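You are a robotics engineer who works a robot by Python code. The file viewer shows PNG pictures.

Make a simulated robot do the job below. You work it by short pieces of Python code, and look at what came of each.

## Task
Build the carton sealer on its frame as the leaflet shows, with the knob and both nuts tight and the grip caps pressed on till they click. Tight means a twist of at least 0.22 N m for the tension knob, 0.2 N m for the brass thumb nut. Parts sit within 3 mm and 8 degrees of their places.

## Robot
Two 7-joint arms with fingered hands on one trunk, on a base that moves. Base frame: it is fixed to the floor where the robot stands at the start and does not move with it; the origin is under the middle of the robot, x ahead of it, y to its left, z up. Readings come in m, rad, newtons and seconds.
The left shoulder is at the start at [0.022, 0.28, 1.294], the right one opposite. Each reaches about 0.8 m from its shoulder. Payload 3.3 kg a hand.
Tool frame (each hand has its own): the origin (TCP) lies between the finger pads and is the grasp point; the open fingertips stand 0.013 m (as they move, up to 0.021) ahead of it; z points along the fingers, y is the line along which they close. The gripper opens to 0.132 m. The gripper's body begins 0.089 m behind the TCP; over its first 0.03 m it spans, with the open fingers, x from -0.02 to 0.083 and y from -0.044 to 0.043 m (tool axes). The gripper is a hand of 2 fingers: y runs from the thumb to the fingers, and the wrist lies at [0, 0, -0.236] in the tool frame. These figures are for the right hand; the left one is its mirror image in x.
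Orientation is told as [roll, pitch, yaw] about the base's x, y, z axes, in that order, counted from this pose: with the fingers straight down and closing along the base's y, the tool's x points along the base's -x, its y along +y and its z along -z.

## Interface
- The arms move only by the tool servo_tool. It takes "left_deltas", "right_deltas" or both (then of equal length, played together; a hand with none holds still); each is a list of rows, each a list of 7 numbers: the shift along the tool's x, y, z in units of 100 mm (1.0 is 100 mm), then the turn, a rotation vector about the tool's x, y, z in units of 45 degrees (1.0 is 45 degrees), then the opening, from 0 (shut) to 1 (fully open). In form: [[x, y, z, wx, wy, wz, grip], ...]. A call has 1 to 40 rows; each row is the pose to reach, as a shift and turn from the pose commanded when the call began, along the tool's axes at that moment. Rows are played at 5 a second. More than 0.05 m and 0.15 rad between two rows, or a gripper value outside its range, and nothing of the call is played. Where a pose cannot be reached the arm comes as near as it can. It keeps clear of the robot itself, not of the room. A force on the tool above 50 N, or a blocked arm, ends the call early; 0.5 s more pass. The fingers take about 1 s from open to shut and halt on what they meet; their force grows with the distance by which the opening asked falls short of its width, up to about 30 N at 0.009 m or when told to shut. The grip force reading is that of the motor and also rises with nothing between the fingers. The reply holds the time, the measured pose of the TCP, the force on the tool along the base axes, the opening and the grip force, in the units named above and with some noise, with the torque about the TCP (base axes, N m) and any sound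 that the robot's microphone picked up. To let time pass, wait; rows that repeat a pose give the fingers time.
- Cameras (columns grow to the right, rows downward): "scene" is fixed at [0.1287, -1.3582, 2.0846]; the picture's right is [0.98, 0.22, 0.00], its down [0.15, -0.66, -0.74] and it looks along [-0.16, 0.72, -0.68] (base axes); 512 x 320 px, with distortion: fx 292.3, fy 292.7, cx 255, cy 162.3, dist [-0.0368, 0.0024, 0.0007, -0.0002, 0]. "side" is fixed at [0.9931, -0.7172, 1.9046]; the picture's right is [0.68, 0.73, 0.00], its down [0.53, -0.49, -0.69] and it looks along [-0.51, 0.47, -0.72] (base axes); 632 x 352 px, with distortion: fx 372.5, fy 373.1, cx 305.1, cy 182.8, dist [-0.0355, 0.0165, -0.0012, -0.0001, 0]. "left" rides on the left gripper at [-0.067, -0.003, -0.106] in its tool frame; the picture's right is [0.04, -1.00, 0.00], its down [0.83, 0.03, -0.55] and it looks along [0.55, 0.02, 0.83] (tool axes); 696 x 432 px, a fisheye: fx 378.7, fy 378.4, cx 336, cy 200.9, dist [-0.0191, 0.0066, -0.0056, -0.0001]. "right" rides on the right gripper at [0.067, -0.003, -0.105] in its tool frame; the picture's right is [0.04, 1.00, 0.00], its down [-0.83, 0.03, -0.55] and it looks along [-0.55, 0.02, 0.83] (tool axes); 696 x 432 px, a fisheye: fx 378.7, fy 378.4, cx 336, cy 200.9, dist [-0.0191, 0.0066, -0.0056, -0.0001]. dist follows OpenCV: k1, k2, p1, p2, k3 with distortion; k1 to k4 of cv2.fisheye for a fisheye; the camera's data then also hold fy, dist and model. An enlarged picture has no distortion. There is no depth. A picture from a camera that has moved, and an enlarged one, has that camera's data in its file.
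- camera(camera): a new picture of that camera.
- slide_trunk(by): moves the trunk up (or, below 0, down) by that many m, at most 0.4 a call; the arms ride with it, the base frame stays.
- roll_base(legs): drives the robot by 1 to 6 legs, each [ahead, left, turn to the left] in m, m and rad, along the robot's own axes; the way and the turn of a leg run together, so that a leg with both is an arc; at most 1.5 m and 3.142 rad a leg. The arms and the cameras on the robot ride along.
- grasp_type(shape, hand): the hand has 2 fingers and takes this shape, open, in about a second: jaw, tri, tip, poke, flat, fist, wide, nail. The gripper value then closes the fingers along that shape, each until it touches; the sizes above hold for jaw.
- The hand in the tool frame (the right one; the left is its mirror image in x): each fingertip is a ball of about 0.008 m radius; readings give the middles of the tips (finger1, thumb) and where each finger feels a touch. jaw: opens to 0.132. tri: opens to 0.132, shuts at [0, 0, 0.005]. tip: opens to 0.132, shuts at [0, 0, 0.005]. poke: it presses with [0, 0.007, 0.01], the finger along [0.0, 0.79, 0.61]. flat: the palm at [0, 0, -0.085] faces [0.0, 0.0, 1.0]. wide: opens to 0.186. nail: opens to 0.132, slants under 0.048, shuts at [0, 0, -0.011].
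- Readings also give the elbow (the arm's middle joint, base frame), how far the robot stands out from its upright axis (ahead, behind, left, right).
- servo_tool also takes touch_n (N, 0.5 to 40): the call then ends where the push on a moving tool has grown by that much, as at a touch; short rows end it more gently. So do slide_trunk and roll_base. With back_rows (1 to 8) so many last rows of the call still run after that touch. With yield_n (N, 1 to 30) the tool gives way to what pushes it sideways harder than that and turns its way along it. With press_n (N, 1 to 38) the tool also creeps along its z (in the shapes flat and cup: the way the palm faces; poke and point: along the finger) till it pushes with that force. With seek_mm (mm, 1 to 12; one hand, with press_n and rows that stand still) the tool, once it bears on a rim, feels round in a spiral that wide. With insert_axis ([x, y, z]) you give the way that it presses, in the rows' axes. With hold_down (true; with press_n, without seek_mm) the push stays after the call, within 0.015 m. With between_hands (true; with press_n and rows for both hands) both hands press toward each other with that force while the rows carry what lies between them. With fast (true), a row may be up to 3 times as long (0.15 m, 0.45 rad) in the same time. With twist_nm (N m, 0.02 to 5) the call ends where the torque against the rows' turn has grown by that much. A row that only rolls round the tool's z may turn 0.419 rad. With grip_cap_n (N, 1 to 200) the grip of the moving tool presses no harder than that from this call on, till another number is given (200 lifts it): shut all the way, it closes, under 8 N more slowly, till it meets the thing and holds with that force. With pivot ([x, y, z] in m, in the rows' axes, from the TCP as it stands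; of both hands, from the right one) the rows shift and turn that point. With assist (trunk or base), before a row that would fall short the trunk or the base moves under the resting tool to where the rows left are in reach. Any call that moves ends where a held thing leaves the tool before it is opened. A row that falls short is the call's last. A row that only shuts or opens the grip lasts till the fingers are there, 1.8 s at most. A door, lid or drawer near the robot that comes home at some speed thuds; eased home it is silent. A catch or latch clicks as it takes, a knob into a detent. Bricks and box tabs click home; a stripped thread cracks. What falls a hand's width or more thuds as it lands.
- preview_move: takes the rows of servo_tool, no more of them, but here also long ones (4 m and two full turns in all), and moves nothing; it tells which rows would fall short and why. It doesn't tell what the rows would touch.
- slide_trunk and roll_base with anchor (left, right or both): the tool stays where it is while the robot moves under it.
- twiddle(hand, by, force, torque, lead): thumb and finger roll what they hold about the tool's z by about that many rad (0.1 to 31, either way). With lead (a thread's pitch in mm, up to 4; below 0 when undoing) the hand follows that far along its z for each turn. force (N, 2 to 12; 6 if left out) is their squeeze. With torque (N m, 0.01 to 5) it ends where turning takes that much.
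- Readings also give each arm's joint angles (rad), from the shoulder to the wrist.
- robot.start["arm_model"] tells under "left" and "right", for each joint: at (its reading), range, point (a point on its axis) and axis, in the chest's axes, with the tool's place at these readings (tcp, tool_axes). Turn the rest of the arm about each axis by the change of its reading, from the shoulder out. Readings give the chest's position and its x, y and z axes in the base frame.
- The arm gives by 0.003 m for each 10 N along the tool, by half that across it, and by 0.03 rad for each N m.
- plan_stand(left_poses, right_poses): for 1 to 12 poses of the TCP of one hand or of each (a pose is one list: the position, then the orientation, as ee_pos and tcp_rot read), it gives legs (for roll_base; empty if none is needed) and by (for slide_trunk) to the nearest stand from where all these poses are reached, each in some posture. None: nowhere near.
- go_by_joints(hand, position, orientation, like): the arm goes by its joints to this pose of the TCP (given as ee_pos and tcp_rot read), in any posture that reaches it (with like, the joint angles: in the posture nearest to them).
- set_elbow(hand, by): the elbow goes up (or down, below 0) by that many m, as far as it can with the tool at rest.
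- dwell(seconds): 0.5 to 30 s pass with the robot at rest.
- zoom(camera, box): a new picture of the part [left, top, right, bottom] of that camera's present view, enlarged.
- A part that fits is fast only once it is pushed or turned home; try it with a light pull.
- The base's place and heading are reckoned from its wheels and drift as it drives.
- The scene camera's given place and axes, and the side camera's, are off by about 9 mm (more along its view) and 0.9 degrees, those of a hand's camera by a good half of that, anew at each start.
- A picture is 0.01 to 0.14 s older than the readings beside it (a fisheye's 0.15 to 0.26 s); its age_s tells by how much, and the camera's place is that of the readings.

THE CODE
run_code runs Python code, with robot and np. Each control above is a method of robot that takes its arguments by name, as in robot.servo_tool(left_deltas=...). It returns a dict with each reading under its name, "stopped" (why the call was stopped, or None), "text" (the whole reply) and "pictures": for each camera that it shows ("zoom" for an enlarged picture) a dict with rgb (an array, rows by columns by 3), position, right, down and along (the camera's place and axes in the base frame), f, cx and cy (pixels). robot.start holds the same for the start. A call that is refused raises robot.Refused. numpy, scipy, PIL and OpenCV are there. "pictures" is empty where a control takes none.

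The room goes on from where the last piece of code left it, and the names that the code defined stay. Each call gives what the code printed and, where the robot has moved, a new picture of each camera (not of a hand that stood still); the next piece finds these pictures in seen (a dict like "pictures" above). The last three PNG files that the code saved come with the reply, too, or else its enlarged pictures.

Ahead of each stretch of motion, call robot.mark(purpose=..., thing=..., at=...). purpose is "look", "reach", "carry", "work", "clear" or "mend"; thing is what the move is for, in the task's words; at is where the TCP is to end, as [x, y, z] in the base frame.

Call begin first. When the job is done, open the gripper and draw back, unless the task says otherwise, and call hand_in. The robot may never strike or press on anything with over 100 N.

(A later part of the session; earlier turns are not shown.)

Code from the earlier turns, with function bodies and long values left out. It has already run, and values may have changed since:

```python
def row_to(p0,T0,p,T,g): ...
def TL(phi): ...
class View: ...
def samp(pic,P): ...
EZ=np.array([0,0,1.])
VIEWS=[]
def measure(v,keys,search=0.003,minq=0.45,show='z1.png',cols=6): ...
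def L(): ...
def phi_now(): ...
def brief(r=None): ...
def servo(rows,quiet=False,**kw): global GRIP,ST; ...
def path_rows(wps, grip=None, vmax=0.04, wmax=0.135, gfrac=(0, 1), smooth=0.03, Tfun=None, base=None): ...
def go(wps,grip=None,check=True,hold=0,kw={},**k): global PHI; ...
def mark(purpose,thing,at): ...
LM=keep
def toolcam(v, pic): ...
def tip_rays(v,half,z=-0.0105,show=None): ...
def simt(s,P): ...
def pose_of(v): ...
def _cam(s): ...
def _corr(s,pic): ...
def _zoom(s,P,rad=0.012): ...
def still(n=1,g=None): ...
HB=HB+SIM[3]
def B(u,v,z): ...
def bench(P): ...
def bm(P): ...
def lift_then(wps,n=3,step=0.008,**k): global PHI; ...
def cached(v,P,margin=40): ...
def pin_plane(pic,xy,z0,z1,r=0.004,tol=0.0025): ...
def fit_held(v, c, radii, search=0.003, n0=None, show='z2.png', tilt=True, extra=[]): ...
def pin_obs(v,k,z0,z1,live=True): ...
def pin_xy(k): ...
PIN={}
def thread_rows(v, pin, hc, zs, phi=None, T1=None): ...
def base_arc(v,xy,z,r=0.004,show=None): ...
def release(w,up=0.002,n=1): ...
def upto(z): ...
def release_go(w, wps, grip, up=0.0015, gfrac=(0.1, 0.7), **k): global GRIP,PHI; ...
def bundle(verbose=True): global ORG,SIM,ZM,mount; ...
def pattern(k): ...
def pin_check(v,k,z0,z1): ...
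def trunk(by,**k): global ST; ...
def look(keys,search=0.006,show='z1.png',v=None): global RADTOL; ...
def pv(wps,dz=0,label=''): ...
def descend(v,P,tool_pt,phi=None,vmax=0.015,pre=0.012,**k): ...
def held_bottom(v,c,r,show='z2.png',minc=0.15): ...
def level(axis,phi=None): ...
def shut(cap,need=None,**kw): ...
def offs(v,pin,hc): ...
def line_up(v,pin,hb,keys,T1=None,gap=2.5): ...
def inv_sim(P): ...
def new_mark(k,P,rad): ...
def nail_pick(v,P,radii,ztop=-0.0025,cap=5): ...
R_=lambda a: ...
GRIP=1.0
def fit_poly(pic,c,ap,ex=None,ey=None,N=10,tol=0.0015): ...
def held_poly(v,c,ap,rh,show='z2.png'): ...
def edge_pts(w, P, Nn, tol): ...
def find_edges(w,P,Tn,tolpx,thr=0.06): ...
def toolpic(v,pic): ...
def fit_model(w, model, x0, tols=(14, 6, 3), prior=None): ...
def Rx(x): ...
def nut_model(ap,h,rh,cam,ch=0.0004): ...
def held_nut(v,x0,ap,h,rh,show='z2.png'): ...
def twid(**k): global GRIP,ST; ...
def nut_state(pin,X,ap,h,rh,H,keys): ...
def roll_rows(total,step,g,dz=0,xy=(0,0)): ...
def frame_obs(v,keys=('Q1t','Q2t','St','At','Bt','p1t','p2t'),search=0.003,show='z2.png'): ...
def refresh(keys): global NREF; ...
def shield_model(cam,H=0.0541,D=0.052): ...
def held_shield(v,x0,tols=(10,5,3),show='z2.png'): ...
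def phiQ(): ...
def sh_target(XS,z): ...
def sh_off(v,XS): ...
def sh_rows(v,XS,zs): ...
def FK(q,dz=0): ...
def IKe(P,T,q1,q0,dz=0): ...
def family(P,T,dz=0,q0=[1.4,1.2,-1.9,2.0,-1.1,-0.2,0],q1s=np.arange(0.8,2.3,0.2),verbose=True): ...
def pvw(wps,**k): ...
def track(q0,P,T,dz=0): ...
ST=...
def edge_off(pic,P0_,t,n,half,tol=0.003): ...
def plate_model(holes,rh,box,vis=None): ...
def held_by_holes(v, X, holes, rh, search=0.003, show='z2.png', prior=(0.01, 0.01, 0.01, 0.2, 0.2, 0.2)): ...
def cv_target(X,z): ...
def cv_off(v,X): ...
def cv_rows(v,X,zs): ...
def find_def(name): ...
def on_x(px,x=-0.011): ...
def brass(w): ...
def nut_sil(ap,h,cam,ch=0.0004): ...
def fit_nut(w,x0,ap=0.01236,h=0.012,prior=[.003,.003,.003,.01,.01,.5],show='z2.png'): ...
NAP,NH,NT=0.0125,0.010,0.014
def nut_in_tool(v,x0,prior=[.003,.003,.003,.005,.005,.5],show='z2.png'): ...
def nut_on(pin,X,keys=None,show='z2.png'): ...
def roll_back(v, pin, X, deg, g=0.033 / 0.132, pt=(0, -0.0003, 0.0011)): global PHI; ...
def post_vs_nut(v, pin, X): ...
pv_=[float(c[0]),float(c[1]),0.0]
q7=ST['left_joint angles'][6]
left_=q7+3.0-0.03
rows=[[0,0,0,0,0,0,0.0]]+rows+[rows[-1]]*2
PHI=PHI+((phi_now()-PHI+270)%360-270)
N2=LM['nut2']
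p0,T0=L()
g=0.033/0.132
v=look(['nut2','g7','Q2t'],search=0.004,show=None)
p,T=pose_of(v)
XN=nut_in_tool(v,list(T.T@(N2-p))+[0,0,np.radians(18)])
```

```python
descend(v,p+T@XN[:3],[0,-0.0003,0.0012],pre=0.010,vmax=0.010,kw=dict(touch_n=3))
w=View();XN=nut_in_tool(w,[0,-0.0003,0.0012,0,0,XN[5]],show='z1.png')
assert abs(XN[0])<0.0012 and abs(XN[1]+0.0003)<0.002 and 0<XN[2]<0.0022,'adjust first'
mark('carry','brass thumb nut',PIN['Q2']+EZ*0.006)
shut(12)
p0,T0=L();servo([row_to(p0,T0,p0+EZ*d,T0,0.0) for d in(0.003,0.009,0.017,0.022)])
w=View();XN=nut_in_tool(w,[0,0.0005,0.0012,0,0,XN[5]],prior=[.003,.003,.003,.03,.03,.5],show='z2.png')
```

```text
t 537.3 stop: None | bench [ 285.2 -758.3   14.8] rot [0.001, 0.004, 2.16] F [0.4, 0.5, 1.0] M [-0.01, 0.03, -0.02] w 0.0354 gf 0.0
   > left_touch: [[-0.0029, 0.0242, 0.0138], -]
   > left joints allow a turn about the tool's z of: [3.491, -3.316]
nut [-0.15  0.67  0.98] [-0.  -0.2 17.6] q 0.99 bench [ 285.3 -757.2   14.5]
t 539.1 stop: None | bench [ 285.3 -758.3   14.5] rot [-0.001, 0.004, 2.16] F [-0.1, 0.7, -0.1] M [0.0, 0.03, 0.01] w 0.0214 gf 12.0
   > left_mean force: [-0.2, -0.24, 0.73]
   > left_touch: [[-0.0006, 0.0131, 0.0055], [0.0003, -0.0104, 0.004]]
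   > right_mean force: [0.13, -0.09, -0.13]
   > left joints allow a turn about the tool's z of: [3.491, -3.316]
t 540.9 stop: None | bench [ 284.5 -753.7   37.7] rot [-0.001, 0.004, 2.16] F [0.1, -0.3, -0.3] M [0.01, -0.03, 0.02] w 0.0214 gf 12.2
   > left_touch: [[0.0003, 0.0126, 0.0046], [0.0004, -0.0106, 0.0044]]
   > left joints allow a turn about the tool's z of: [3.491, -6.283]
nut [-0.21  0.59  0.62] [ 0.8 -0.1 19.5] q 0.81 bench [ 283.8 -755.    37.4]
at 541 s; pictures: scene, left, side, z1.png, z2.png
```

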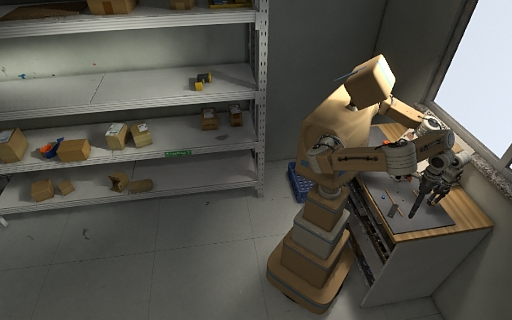

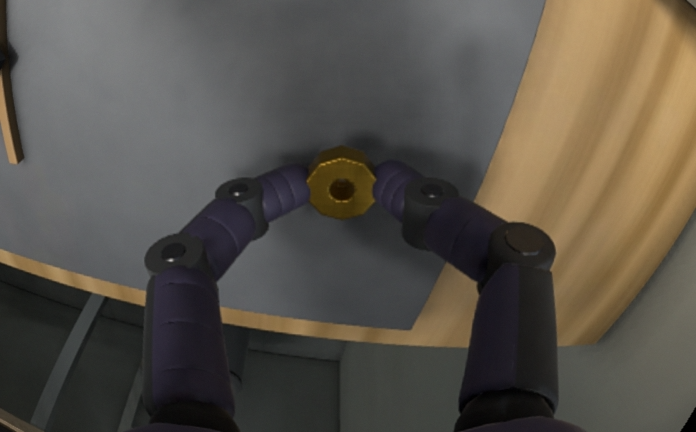

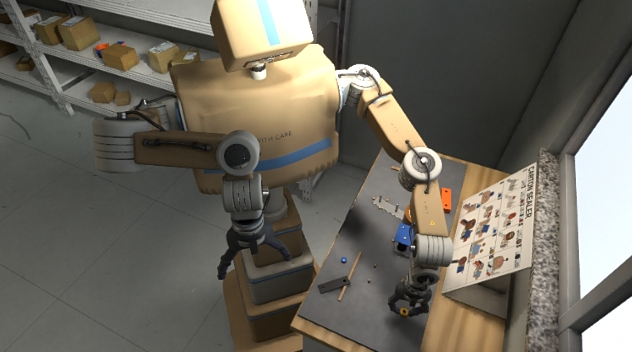

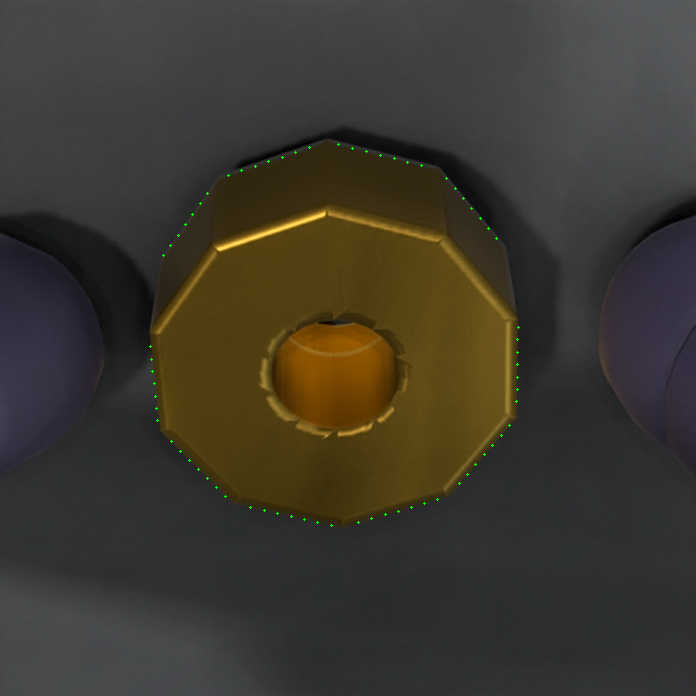

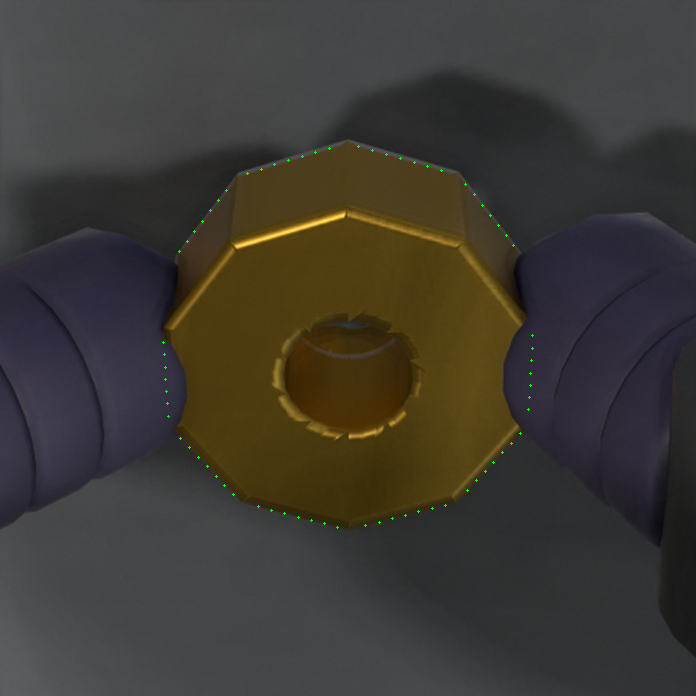

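```python
for w_ in VIEWS[-1:]: print(list(w_.obs));w_.obs.pop('At',None)
bundle()
KN=['Q1t','Q2t','St','At','Bt']
hb=XN[:3]+Rx(XN)@[0,0,NT];PH2=25
tg=PIN['Q2']+EZ*0.011-TL(PH2)@hb
go([(B(282,-735,80),-62),(B(268,-600,112),0),(tg+EZ*0.008,PH2),(tg,PH2)],vmax=0.03,smooth=0.02,hold=1)
v=look(KN,search=0.004)
XN=nut_in_tool(v,XN,prior=[.002,.002,.001,.01,.01,.5]);hb=XN[:3]+Rx(XN)@[0,0,NT];print(np.round(offs(v,PIN['Q2'],hb),2));pin_check(v,'Q2',62.5,67)
```

```text
['Q1t', 'St', 'At', 'Bt']
rms 0.50 mount [-2.3  0.  -7.4 -1.6 -5.6 -6.1] view d [ 0.1  0.3 -0.9  0.6  0.3 -1.3] last obs {'Q1t': 0.3, 'St': 4.0, 'Bt': 3.9}
t 545.3 stop: None | bench [ 264.4 -532.   101.2] rot [-0.003, 0.003, -2.345] F [-0.4, -0.4, -0.3] M [-0.01, 0.04, 0.02] w 0.0214 gf 12.2
   > left_touch: [[0.0004, 0.0138, 0.0049], [0.0001, -0.0113, 0.0036]]
   > left joints allow a turn about the tool's z of: [5.061, -1.047]
rms 0.50 mount [-2.3  0.  -7.4 -1.6 -5.6 -6.1] view d [ 0.4  0.1  0.3  0.  -0.4  1.8] last obs {'St': 0.6, 'At': 0.3, 'Bt': 0.9}
nut [-0.13  0.63  0.57] [ 0.7  0.1 19.9] q 0.56 bench [ 266.  -531.3   99.2]
[2.2  0.48 9.37]
Q2 offset 0.08 dir 115 halfwidth 3.95
at 545 s; pictures: scene, left, side, z1.png, z2.png
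```

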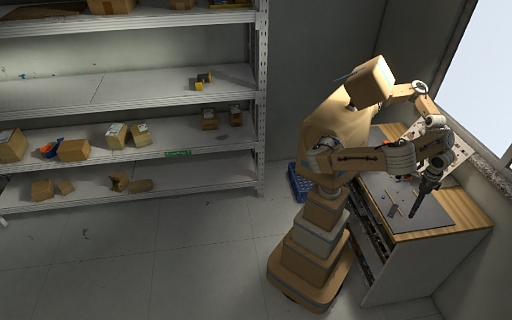

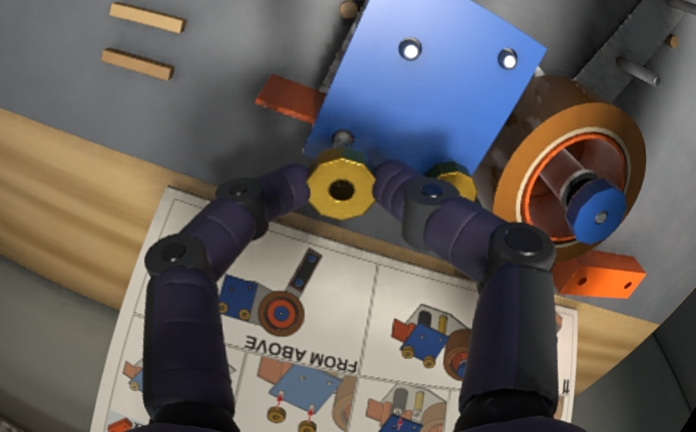

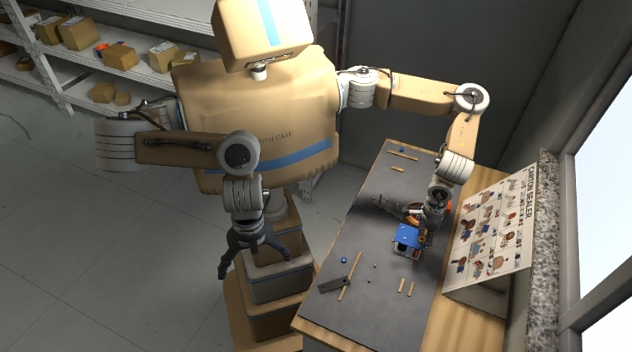

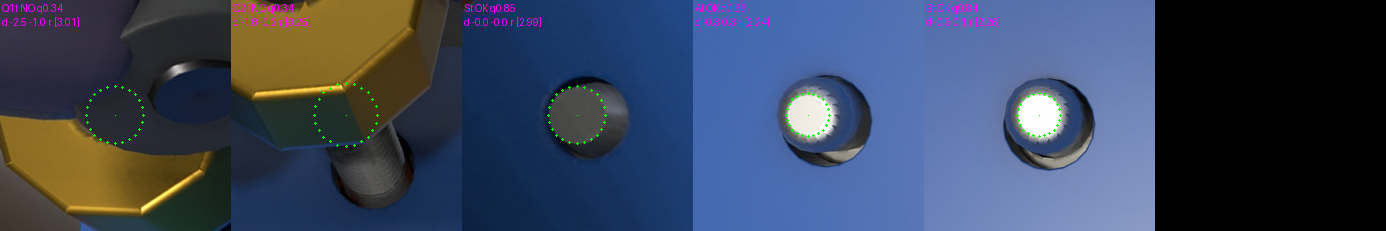

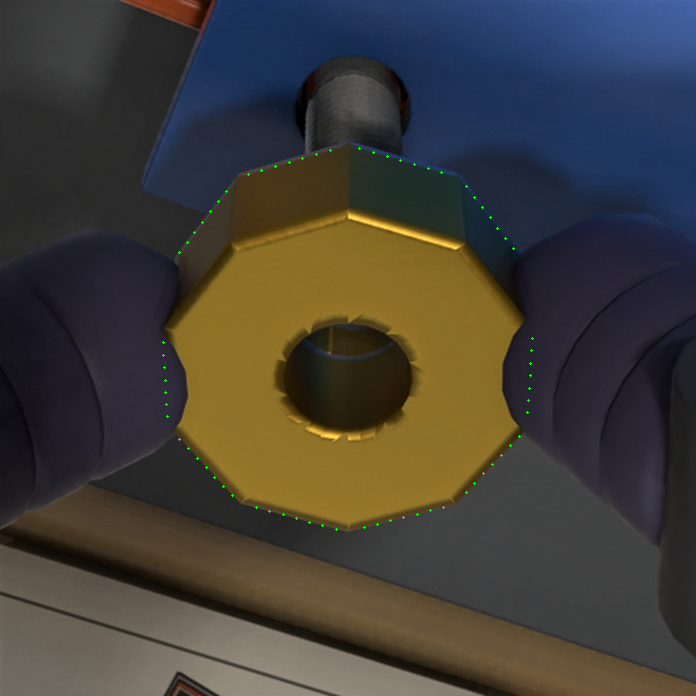

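```python
T1=level(Rx(XN)[:,2])
v=line_up(v,PIN['Q2'],hb,KN,T1=T1,gap=3.0)
o_=offs(v,PIN['Q2'],hb);assert np.hypot(*o_[:2])<2.6 and o_[2]>-0.5
z0=75.7+o_[2]
servo(thread_rows(v,PIN['Q2'],hb,[z0-0.3,z0-0.8,75,74,72.5,71,69.5,68,66.5,65.3,64.3],T1=T1),touch_n=3)
v,X2=nut_on(PIN['Q2'],XN)
```

```text
now off (u,v,z) [2.2  0.48 9.37]
t 546.1 stop: None | bench [ 261.2 -533.7   93.3] rot [0.02, -0.003, -2.347] F [0.3, 0.6, -0.8] M [-0.01, 0.03, 0.0] w 0.0214 gf 11.8
   > left_touch: [[-0.0003, 0.0135, 0.0047], [0.0002, -0.0109, 0.0038]]
   > left joints allow a turn about the tool's z of: [5.061, -1.047]
rms 0.50 mount [-2.3  0.  -7.4 -1.6 -5.6 -6.1] view d [ 0.2  0.5  0.6  0.2 -0.3  1.7] last obs {'St': 0.6, 'At': 0.3, 'Bt': 1.0}
left over [-0.77 -1.79  3.67]
now off (u,v,z) [-0.76 -1.76  3.71]
t 548.5 stop: None | bench [ 262.3 -530.9   81. ] rot [0.012, 0.002, -2.347] F [1.3, 0.0, 2.1] M [-0.05, -0.03, -0.03] w 0.0203 gf 12.1
   > left_touch: [[-0.0001, 0.0128, 0.0041], [0.0001, -0.0111, 0.0047]]
   > left joints allow a turn about the tool's z of: [5.061, -1.047]
rms 0.50 mount [-2.3 -0.  -7.4 -1.6 -5.6 -6.1] view d [ 0.4 -1.   0.4  0.1  0.3 -0.4] last obs {'Q2t': 0.6, 'St': 0.1, 'At': 0.4, 'Bt': 0.6}
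nut [0.35 0.94 0.85] [ 0.9 -0.2 20.7] q 0.54 top z 79.4 off axis [0.92 0.45] tcp off [0.2  1.17 4.41]
at 549 s; pictures: scene, left, side, z1.png, z2.png
```

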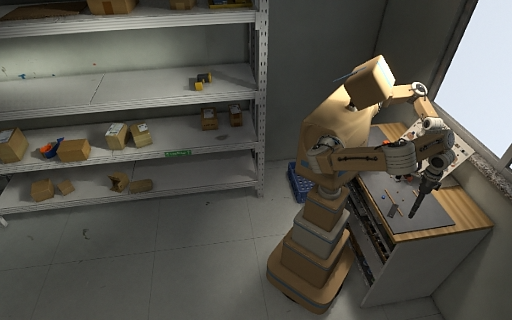

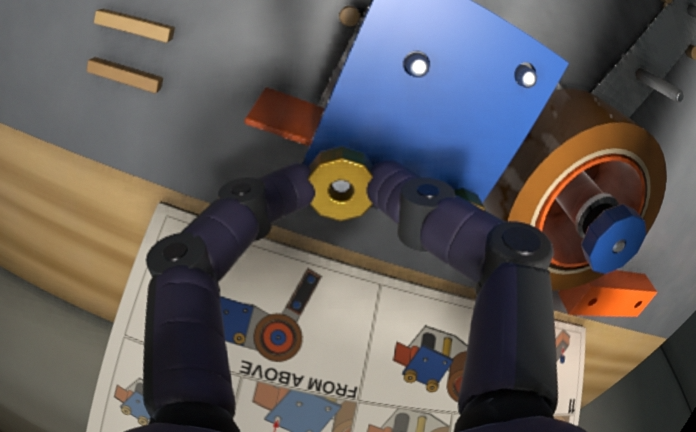

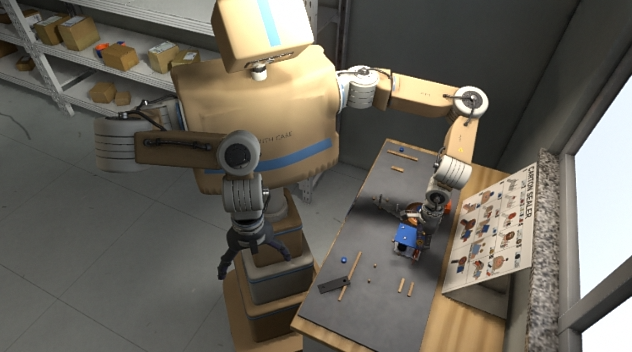

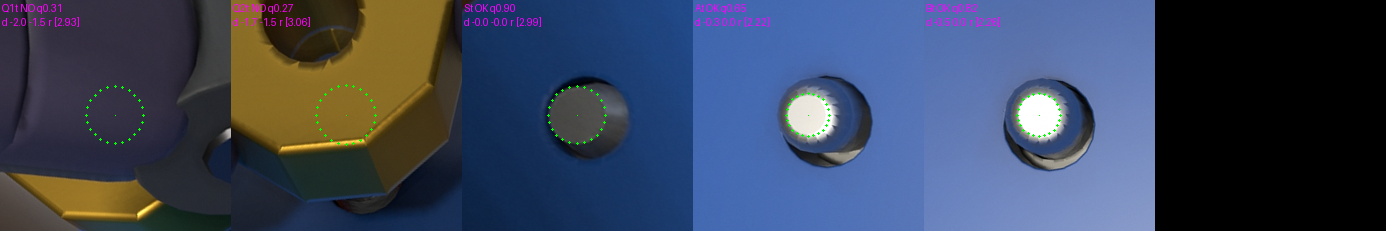

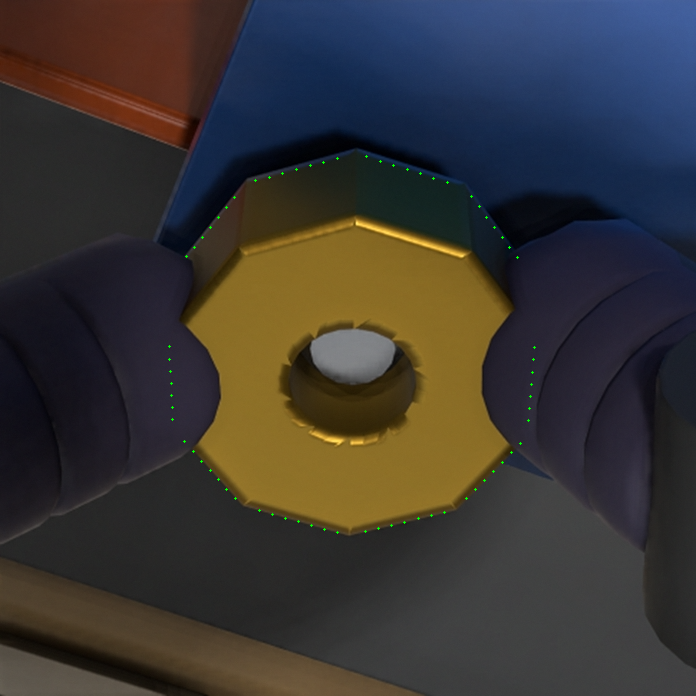

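```python
mark('work','brass thumb nut',PIN['Q2']+EZ*0.001)
def stroke(v,pin,rad,step,tw,cap=None,lead=0.00125):
    global PHI
    p,T=pose_of(v);c=T.T@(pin-p);piv=[float(c[0]),float(c[1]),0.0];print('post in tool',np.round(c*1000,2))
    assert np.hypot(c[0],c[1])<0.003
    if cap: shut(cap)
    ph=PHI;servo(roll_rows(rad,step,0.0,dz=lead*rad/2/np.pi),twist_nm=tw,pivot=piv)
    PHI=ph-((ph-phi_now()+5)%360-5);print('turned',round(np.radians(ph-PHI),2),'phi',round(PHI,1))
    return piv
stroke(v,PIN['Q2'],4.6,0.3,0.14)
v,X2=nut_on(PIN['Q2'],X2)
```

```text
post in tool [-0.65  0.84  4.34]
t 552.1 stop: None | bench [ 261.3 -532.2   78.7] rot [-0.003, -0.009, -0.668] F [3.1, 1.4, 1.9] M [0.01, 0.01, 0.0] w 0.0204 gf 12.2
   > left_touch: [[-0.0009, 0.0121, 0.0036], [0.0, -0.0107, 0.0032]]
   > left joints allow a turn about the tool's z of: [0.349, -5.585]
turned 4.61 phi -238.9
rms 0.52 mount [-2.3  0.  -7.4 -1.6 -5.5 -6.2] view d [-1.7 -0.3  0.5  0.1  0.6  0.8] last obs {'Q1t': 0.5, 'Q2t': 5.3}
nut [ -7.21   3.81 -12.58] [ 12.9 -16.2  11.5] q 0.30 top z 91.7 off axis [ 2.88 -3.68] tcp off [-4.08  0.39  3.14]
at 552 s; pictures: scene, left, side, z2.png
```

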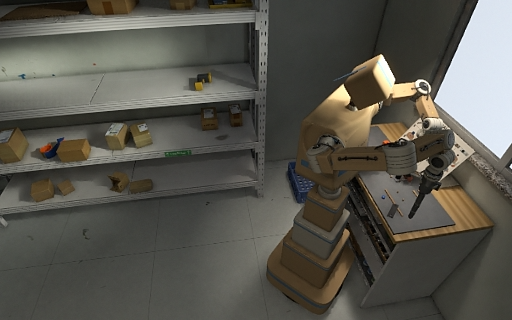

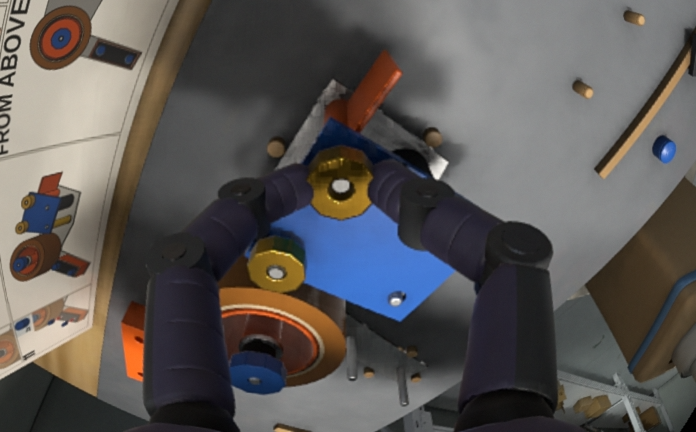

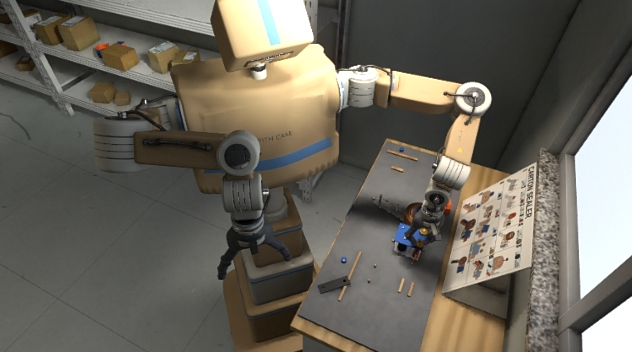

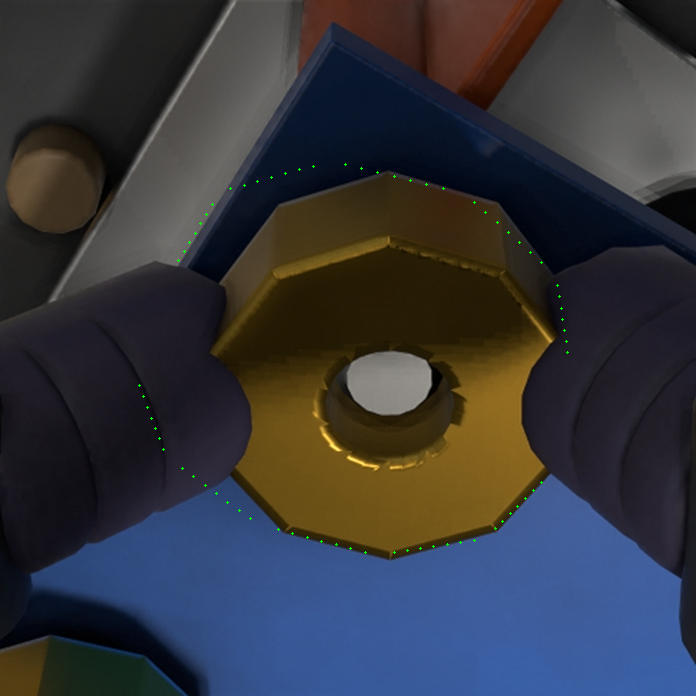

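```python
VIEWS.pop();bundle(False)
PEG=['g0','g1','g2','g3','g4','g5','g6','g7']
v=look(PEG,search=0.004)
CUR={k:LM[k].copy() for k in('Q1t','Q2t','St','At','Bt','p1t','p2t')}
o=frame_obs(v,('Q1t','Q2t','St','At'),search=0.004,show='z3.png')
X2=nut_in_tool(v,[0,0.001,0.0008,0,0,np.radians(20)],prior=[.002,.002,.001,.01,.01,.5])
```

```text
rms 0.50 mount [-2.3  0.  -7.4 -1.6 -5.6 -6.1] view d [-1.2  0.8  0.6  0.5  0.7  0.2] last obs {'g6': 0.2}
Q1t shift [1.  1.2] r [3.] q 1.00
Q2t shift [-2.  1.] r [2.99] q 0.73
St shift [5.1 2.3] r [3.1] q 0.24
At shift [-0.2  0.7] r [2.14] q 0.43
nut [-0.27  0.84  0.71] [-0.4  1.2 19.9] q 0.67 bench [ 261.4 -530.    78.5]
at 552 s; pictures: z1.png, z3.png, z2.png
```

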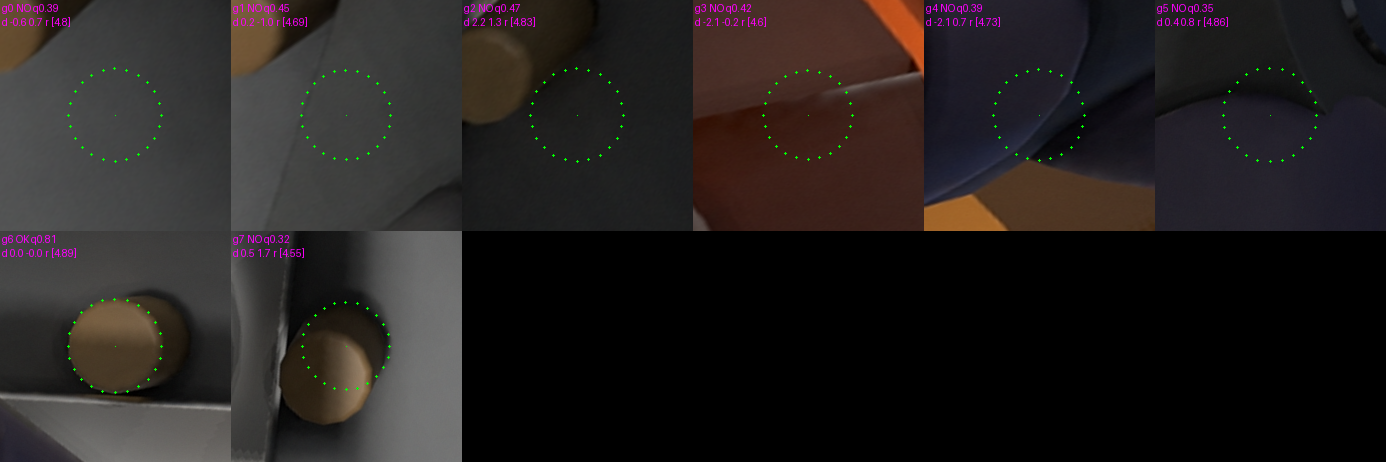

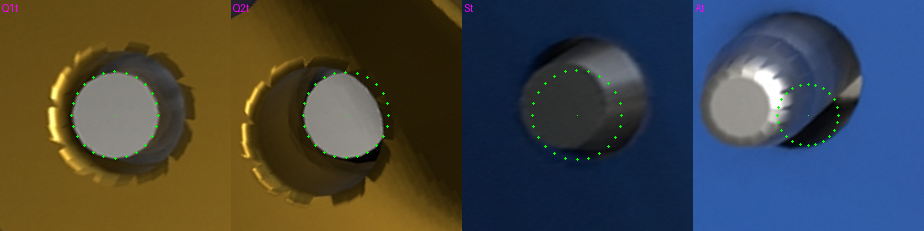

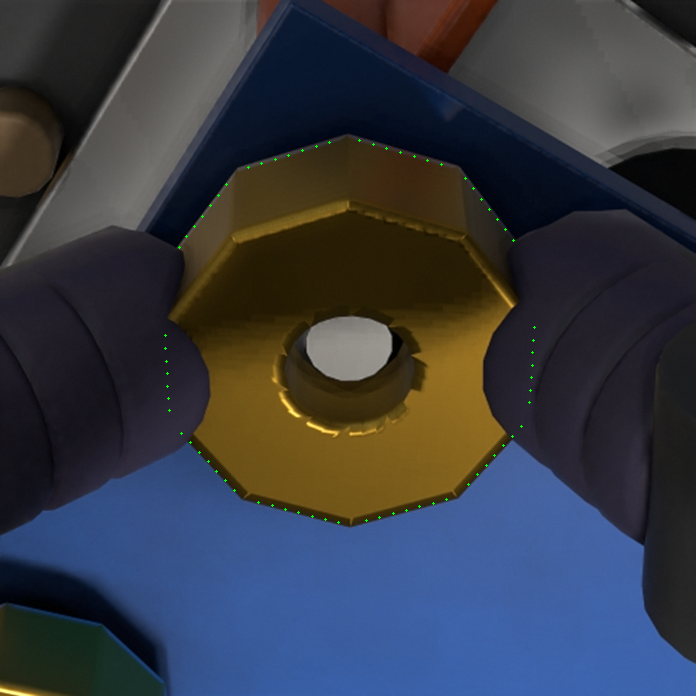

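```python
if VIEWS[-1] is v: VIEWS.pop();bundle(False)
def settle():
    global ST
    ST=robot.dwell(seconds=0.5);print('F',ST['left_contact_force'],'M',ST['left_torque'])
settle()
v=look(PEG,search=0.004)
o=frame_obs(v,('Q1t','Q2t','St','At'),search=0.004,show='z3.png')
X2=nut_in_tool(v,[0,0.001,0.0008,0,0,np.radians(20)],prior=[.002,.002,.001,.01,.01,.5],show=None)
```

```text
F [2.5, 1.1, 2.5] M [0.0, 0.0, 0.0]
rms 0.50 mount [-2.3 -0.  -7.4 -1.6 -5.6 -6. ] view d [ 0.5  0.3  0.5  0.3 -0.1 -0.2] last obs {'g0': 0.8, 'g1': 0.3, 'g2': 0.6, 'g6': 0.2, 'g7': 0.2}
Q1t shift [-0.1  0. ] r [2.99] q 1.00
Q2t shift [-0.1  0. ] r [2.97] q 0.69
St shift [-0.1  0.4] r [2.99] q 0.86
At shift [-0.6  0.5] r [2.09] q 0.77
nut [-0.28  0.97  0.62] [-1.1  1.2 20.2] q 0.66 bench [ 263.1 -531.    78.3]
at 553 s; pictures: scene, side, z1.png, z3.png
```

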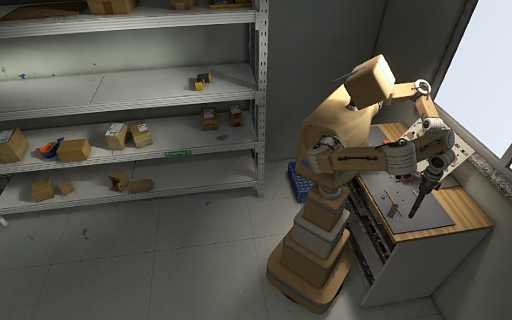

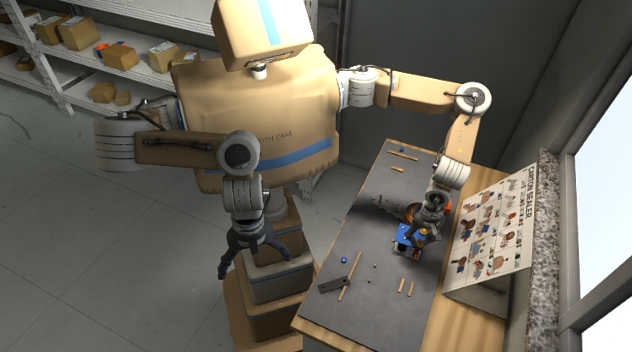

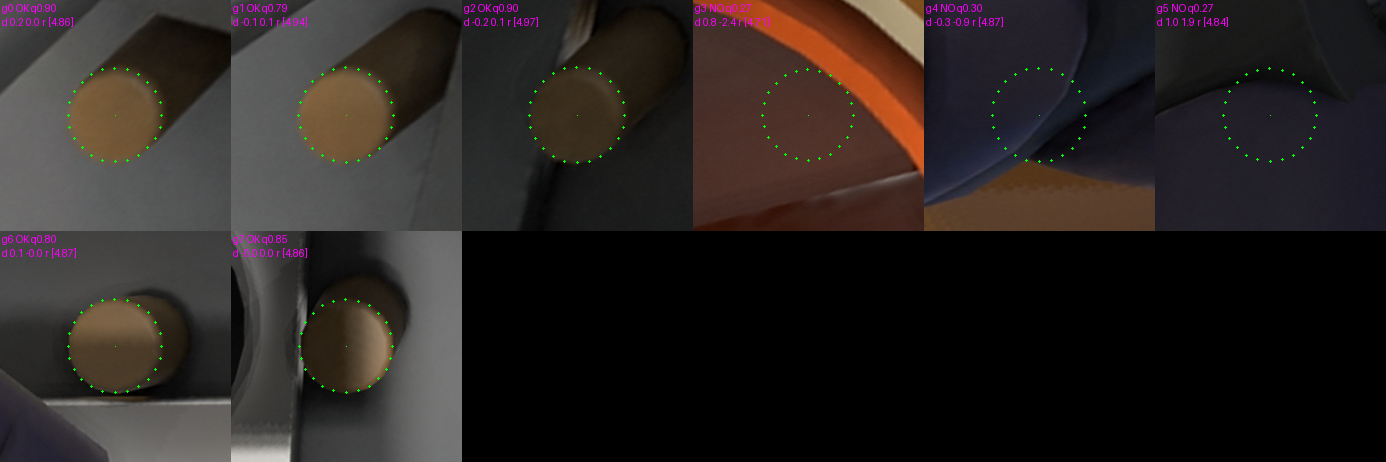

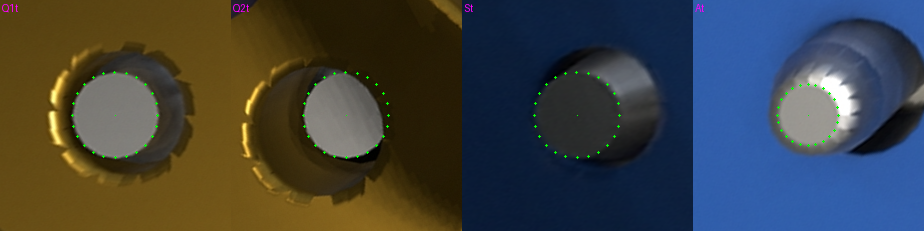

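```python
bad=[w_ for w_ in VIEWS[-7:] if set(w_.obs)=={'Q1t','St','Bt'} and abs(np.degrees(np.arctan2(w_.T[1,0],w_.T[0,0])-HB)+10)<4];print(len(bad))
for w_ in bad: VIEWS.remove(w_)
bundle(False)
def stroke(v,pin,rad,step,tw,cap=None,lead=0.00125):
    global PHI
    p,T=pose_of(v);c=T.T@(pin-p);piv=[float(c[0]),float(c[1]),0.0];print('post in tool',np.round(c*1000,2))
    assert np.hypot(c[0],c[1])<0.003
    if cap: shut(cap)
    ph=PHI;rows=roll_rows(rad,step,0.0,dz=lead*rad/2/np.pi)
    servo(rows+[rows[-1]],twist_nm=tw,pivot=piv)
    PHI=ph-((ph-phi_now()+5)%360-5);print('turned',round(np.radians(ph-PHI),2),'phi',round(PHI,1))
    return piv
KP=PEG+['Q1t','Q2t','St','At','Bt']
for i in range(2):
    roll_back(v,PIN['Q2'],X2,288,g=0.032/0.132)
    v=look(KN,search=0.004,show=None)
    stroke(v,PIN['Q2'],np.radians(288),0.3,0.14,cap=10)
    assert not ST['stopped']
    v=look(KP,search=0.004,show=None);p,T=pose_of(v);c=T.T@(PIN['Q2']-p)
    X2=nut_in_tool(v,[c[0],c[1],0.001,0,0,np.radians(19)],prior=[.001,.001,.002,.01,.01,.5])
```

```text
1
t 556.9 stop: None | bench [ 261.2 -531.2   77.5] rot [0.003, -0.009, -1.916] F [-0.4, 0.2, -1.0] M [-0.01, 0.0, -0.02] w 0.0325 gf 0.1
   > left joints allow a turn about the tool's z of: [5.411, -0.524]
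rms 0.49 mount [-2.3 -0.  -7.5 -1.6 -5.6 -6.1] view d [-0.5 -0.7 -0.7 -0.6 -0.3 -0.2] last obs {'Q1t': 0.7, 'Q2t': 0.1, 'At': 1.7, 'Bt': 1.3}
post in tool [-0.47 -0.32  2.4 ]
t 558.3 stop: None | bench [ 262.1 -531.9   76.8] rot [0.003, -0.008, -1.919] F [-0.1, 0.1, -0.2] M [0.0, -0.03, -0.03] w 0.0224 gf 10.2
   > left_mean force: [-0.15, 0.18, 0.27]
   > left_touch: [[0.001, 0.0129, 0.0042], [-0.0015, -0.0125, 0.0039]]
   > right_mean force: [-0.14, -0.14, -0.04]
   > left joints allow a turn about the tool's z of: [5.411, -0.524]
t 562.2 stop: None | bench [ 261.8 -532.    76.3] rot [-0.005, -0.009, -0.666] F [0.4, -0.6, 0.3] M [-0.04, 0.02, 0.04] w 0.0221 gf 9.8
   > left_touch: [[0.0012, 0.0132, 0.0043], [-0.0005, -0.012, 0.0045]]
   > left joints allow a turn about the tool's z of: [0.349, -5.585]
turned 5.02 phi -238.8
rms 0.53 mount [-2.3  0.  -7.4 -1.5 -5.7 -6.2] view d [-0.7 -0.3 -0.2  1.2 -1.2  2.6] last obs {'g6': 1.6, 'g7': 4.4, 'Q1t': 1.3, 'Q2t': 4.2, 'St': 4.8, 'At': 4.4}
nut [-0.43  0.04  0.  ] [-1.   1.  10.4] q 0.86 bench [ 262.  -531.1   77.6]
t 566.3 stop: None | bench [ 264.4 -532.3   79. ] rot [0.007, -0.006, -1.916] F [-0.7, 0.2, -1.3] M [0.01, -0.01, -0.03] w 0.0325 gf 0.0
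   > left joints allow a turn about the tool's z of: [5.411, -0.524]
rms 0.53 mount [-2.3  0.  -7.4 -1.5 -5.8 -6.1] view d [ 0.6  0.9  0.3  0.3 -0.2 -1.3] last obs {'Q1t': 0.9, 'Q2t': 0.3, 'At': 0.6, 'Bt': 1.5}
post in tool [-1.89 -2.37  2.53]
Traceback (most recent call last):
  File "code154", line 17, in <module>
    stroke(v,PIN['Q2'],np.radians(288),0.3,0.14,cap=10)
    ~~~~~~^^^^^^^^^^^^^^^^^^^^^^^^^^^^^^^^^^^^^^^^^^^^^
  File "code154", line 7, in stroke
    assert np.hypot(c[0],c[1])<0.003
           ^^^^^^^^^^^^^^^^^^^^^^^^^
AssertionError
at 566 s; pictures: scene, left, side, z2.png
```

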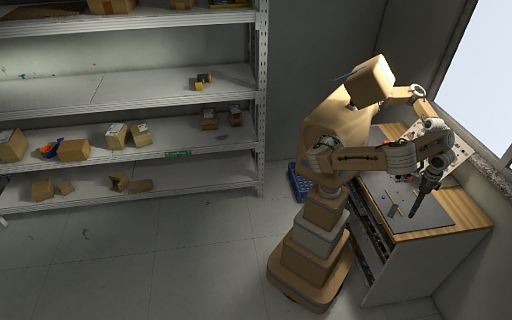

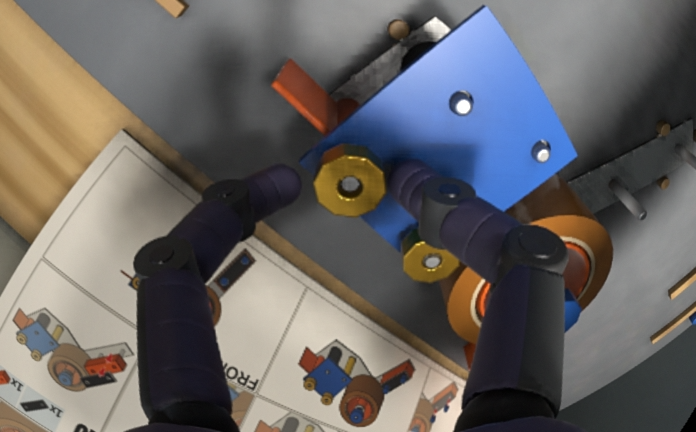

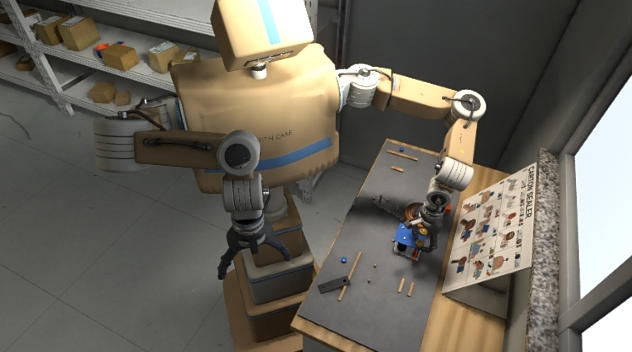

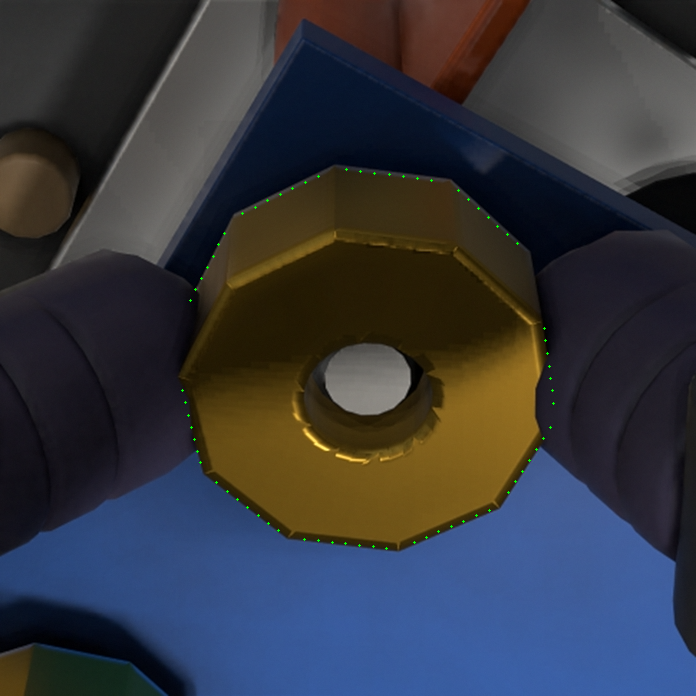

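```python
bad=[w_ for w_ in VIEWS[-3:] if 'g7' in w_.obs and 'St' in w_.obs];print(len(bad))
for w_ in bad: VIEWS.remove(w_)
bundle()
p,T=pose_of(v);c=T.T@(PIN['Q2']-p);print(c)
servo([[c[0]*10*0.85,(c[1]+0.0003)*10*0.85,0,0,0,0,GRIP]]*3)
v=look(KN,search=0.004,show=None)
piv=stroke(v,PIN['Q2'],np.radians(288),0.3,0.14,cap=10)
assert not ST['stopped']
def back(deg,piv,g=0.032/0.132,dz=0):
    global PHI
    rows=roll_rows(-np.radians(deg),0.38,g,dz=dz);servo([[0,0,0,0,0,0,g]]+rows+[rows[-1]]*3,pivot=piv);PHI+=deg
back(288,piv)
v=look(KN,search=0.004,show=None);p,T=pose_of(v);c=T.T@(PIN['Q2']-p);print('post in tool',np.round(c*1000,2))
best=max((fit_nut(toolpic(v,v.zoom(PIN['Q2'],0.019)),[c[0],c[1],c[2]-0.001,0,0,np.radians(a)],NAP,NH,[.001,.001,.002,.01,.01,.5],None) for a in(0,12,24)),key=lambda r:r[1])
X2=nut_in_tool(v,best[0],prior=[.001,.001,.002,.01,.01,.5]);post_vs_nut(v,PIN['Q2'],X2)
```

```text
1
rms 0.49 mount [-2.3 -0.  -7.4 -1.6 -5.7 -6.1] view d [ 0.5  0.9  0.3  0.2 -0.3 -1.1] last obs {'Q1t': 0.8, 'Q2t': 0.2, 'At': 0.8, 'Bt': 1.5}
[-0.0019 -0.0024  0.0025]
t 567.0 stop: None | bench [ 263.2 -532.5   79.2] rot [0.007, -0.004, -1.922] F [0.5, -0.4, 0.3] M [-0.02, -0.02, -0.04] w 0.0325 gf 0.1
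   > left_mean force: [-0.42, 0.26, -0.16]
   > right_mean force: [-0.2, 0.08, 0.27]
   > left joints allow a turn about the tool's z of: [5.411, -0.524]
rms 0.49 mount [-2.3 -0.  -7.4 -1.6 -5.7 -6.1] view d [ 0.1  1.  -1.1 -0.2 -1.   2.1] last obs {'Q1t': 0.8, 'Q2t': 0.5, 'At': 1.8, 'Bt': 0.9}
post in tool [-0.39 -0.61  3.67]
t 568.4 stop: None | bench [ 263.1 -532.4   78.8] rot [0.005, -0.005, -1.919] F [-0.7, 0.1, -0.4] M [0.01, -0.01, 0.02] w 0.0228 gf 9.9
   > left_mean force: [-0.54, 0.15, -0.06]
   > left_touch: [[0.0002, 0.0126, 0.0055], [0.0008, -0.0129, 0.0051]]
   > right_mean force: [-0.12, 0.08, -0.01]
   > left joints allow a turn about the tool's z of: [5.411, -0.524]
t 572.4 stop: None | bench [ 259.9 -532.5   78. ] rot [-0.004, -0.01, -0.67] F [0.8, 0.2, -0.6] M [-0.01, 0.0, -0.01] w 0.0216 gf 9.2
   > left_touch: [[0.001, 0.0113, 0.0053], [-0.0007, -0.012, 0.0042]]
   > left joints allow a turn about the tool's z of: [0.349, -5.585]
turned 5.03 phi -239.0
t 576.7 stop: None | bench [ 261.  -532.8   78.1] rot [0.005, -0.006, -1.915] F [0.3, -0.3, 0.6] M [0.02, 0.01, 0.01] w 0.0323 gf 0.1
   > left_mean force: [-0.45, -0.07, 0.11]
   > right_mean force: [-0.03, 0.03, -0.05]
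   > left joints allow a turn about the tool's z of: [5.411, -0.524]
rms 0.49 mount [-2.3  0.  -7.4 -1.6 -5.8 -6. ] view d [ 0.4  1.1 -0.5 -0.2 -1.   2.3] last obs {'Q1t': 1.0, 'Q2t': 0.9, 'At': 1.2, 'Bt': 1.0}
post in tool [ 0.81 -0.77  1.98]
nut [ 1.56 -0.75  1.08] [ 0.  -0.2 29. ] q 0.71 bench [ 264.2 -531.1   76.7]
nut top over the post tip 2.21 mm q 0.97
at 577 s; pictures: scene, side, z2.png
```

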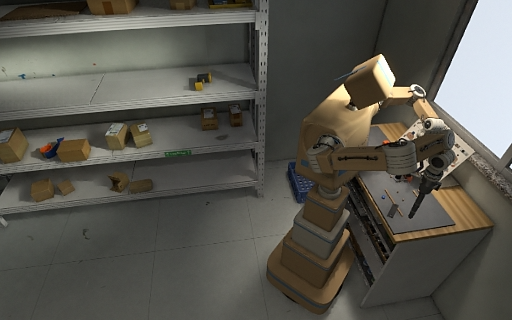

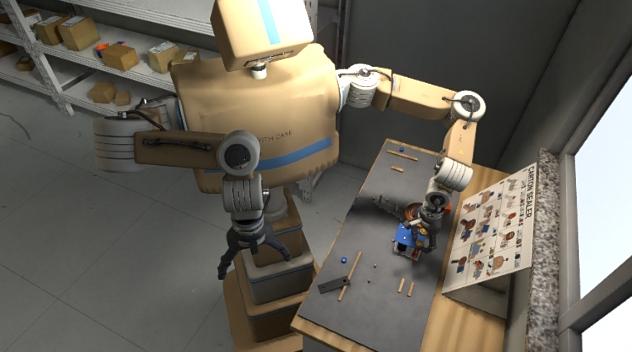

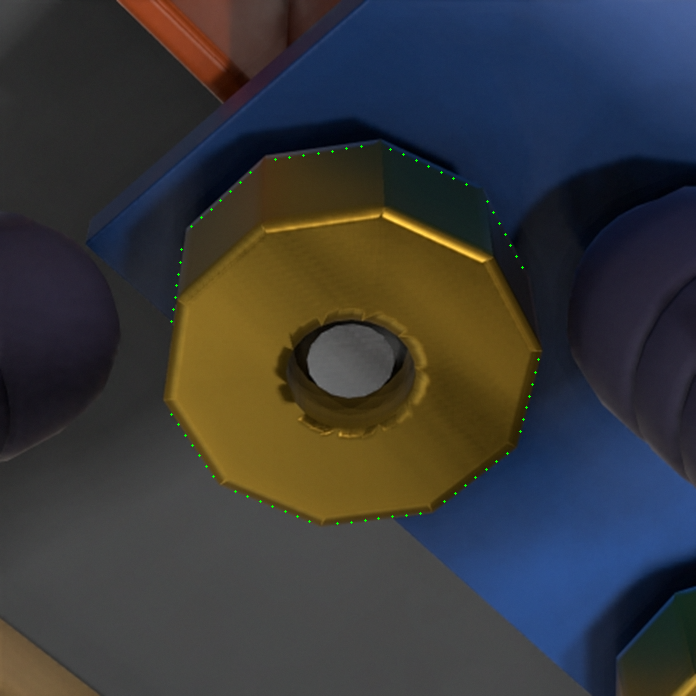

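```python
for i in range(2):
    piv=stroke(v,PIN['Q2'],np.radians(288),0.3,0.14,cap=10,lead=0.0011)
    if ST['stopped']: break
    back(288,piv)
    v=look(KN,search=0.004,show=None)
p,T=pose_of(v);c=T.T@(PIN['Q2']-p);print('post in tool',np.round(c*1000,2))
if not ST['stopped']:
    best=max((fit_nut(toolpic(v,v.zoom(PIN['Q2'],0.019)),[c[0],c[1],c[2],0,0,np.radians(a)],NAP,NH,[.001,.001,.002,.01,.01,.5],None) for a in(0,12,24)),key=lambda r:r[1])
    X2=nut_in_tool(v,best[0],prior=[.001,.001,.002,.01,.01,.5]);post_vs_nut(v,PIN['Q2'],X2)
```

```text
post in tool [ 0.81 -0.77  1.98]
t 578.4 stop: None | bench [ 260.7 -532.8   78.2] rot [0.005, -0.006, -1.919] F [-0.6, -0.4, -0.8] M [0.03, 0.06, 0.0] w 0.0223 gf 4.2
   > left_mean force: [-0.24, -0.35, 0.17]
   > left_touch: [[0.0013, 0.0118, 0.0042], [0.002, -0.0134, 0.0049]]
   > right_mean force: [0.19, 0.14, 0.0]
   > left joints allow a turn about the tool's z of: [5.411, -0.524]
t 579.2 stop: None | bench [ 260.8 -532.8   78.2] rot [0.005, -0.006, -1.919] F [-0.9, -0.7, 0.5] M [0.01, 0.0, 0.02] w 0.0225 gf 5.5
   > left_mean force: [-0.88, -0.89, -0.04]
   > left_touch: [[0.0012, 0.0124, 0.0053], [0.0018, -0.0132, 0.005]]
   > right_mean force: [-0.23, 0.04, 0.03]
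   > left joints allow a turn about the tool's z of: [5.411, -0.524]
t 579.7 stop: None | bench [ 260.7 -532.8   78.2] rot [0.005, -0.006, -1.919] F [-0.6, -1.6, -0.2] M [0.02, -0.03, 0.01] w 0.0225 gf 5.9
   > left_mean force: [-1.06, -0.31, 0.01]
   > left_touch: [[0.0006, 0.012, 0.0058], [0.002, -0.0143, 0.0051]]
   > right_mean force: [-0.3, 0.03, 0.24]
   > left joints allow a turn about the tool's z of: [5.411, -0.524]
t 580.2 stop: None | bench [ 260.7 -532.8   78.1] rot [0.005, -0.006, -1.919] F [-0.7, -0.6, 0.2] M [-0.02, 0.04, 0.0] w 0.0227 gf 5.7
   > left_mean force: [-0.45, -1.43, -0.1]
   > left_touch: [[0.0014, 0.013, 0.005], [0.0022, -0.0133, 0.0051]]
   > right_mean force: [-0.2, 0.19, -0.12]
   > left joints allow a turn about the tool's z of: [5.411, -0.524]
t 584.1 stop: None | bench [ 263.5 -534.1   76.8] rot [-0.006, -0.014, -0.663] F [2.2, -1.8, 0.0] M [-0.01, -0.01, -0.01] w 0.0214 gf 10.1
   > left_touch: [[0.0019, 0.0115, 0.0048], [0.0012, -0.0127, 0.0047]]
   > left joints allow a turn about the tool's z of: [0.349, -5.585]
turned 5.02 phi -238.6
t 588.5 stop: None | bench [ 262.2 -532.5   77. ] rot [0.008, -0.003, -1.919] F [0.1, -0.5, 0.2] M [0.03, -0.02, -0.01] w 0.032 gf 0.1
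   > left_mean force: [-0.04, -0.18, 0.26]
   > right_mean force: [-0.15, -0.33, 0.26]
   > left joints allow a turn about the tool's z of: [5.411, -0.524]
rms 0.50 mount [-2.3 -0.  -7.4 -1.6 -5.8 -6. ] view d [ 0.5 -0.3  0.9 -0.2 -1.   2.7] last obs {'Q1t': 1.1, 'Q2t': 1.1, 'At': 1.4, 'Bt': 1.1}
post in tool [ 0.4  -0.43  1.76]
t 589.9 stop: None | bench [ 262.  -532.4   76.7] rot [0.007, -0.003, -1.921] F [-1.0, -0.1, -0.1] M [0.02, 0.0, 0.02] w 0.0198 gf 10.1
   > left_mean force: [0.08, -0.01, -0.04]
   > left_touch: [[-0.0011, 0.0116, 0.0053], [0.0009, -0.0124, 0.0048]]
   > right_mean force: [0.12, 0.09, 0.04]
   > left joints allow a turn about the tool's z of: [5.411, -0.524]
t 593.8 stop: None | bench [ 262.  -532.1   75.7] rot [-0.003, -0.006, -0.666] F [-1.7, 0.8, 0.0] M [0.03, -0.01, 0.03] w 0.0167 gf 10.0
   > left_touch: [[0.0, 0.0127, 0.0039], [0.0003, -0.0122, 0.0042]]
   > left joints allow a turn about the tool's z of: [0.349, -5.585]
turned 5.03 phi -238.8
t 598.3 stop: None | bench [ 261.5 -532.1   76.1] rot [0.003, -0.004, -1.924] F [-0.9, -0.9, 0.5] M [0.01, 0.0, 0.04] w 0.0315 gf 0.2
   > left_mean force: [-0.08, -0.22, 0.7]
   > left_touch: [-, [0.0001, -0.0278, 0.0138]]
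   > right_mean force: [-0.03, 0.08, -0.18]
   > left joints allow a turn about the tool's z of: [5.411, -0.524]
rms 0.50 mount [-2.4 -0.  -7.4 -1.6 -5.8 -6. ] view d [ 0.7 -0.2 -0.1 -0.2 -1.   1.8] last obs {'Q1t': 0.8, 'Q2t': 0.5, 'At': 1.0, 'Bt': 0.7}
post in tool [-0.36 -0.03  0.39]
nut [ 0.35 -0.02  1.27] [  0.2  -0.5 -11.3] q 0.77 bench [ 264.1 -531.1   74.9]
nut top over the post tip 0.30 mm q 1.0
at 599 s; pictures: scene, side, z2.png
```

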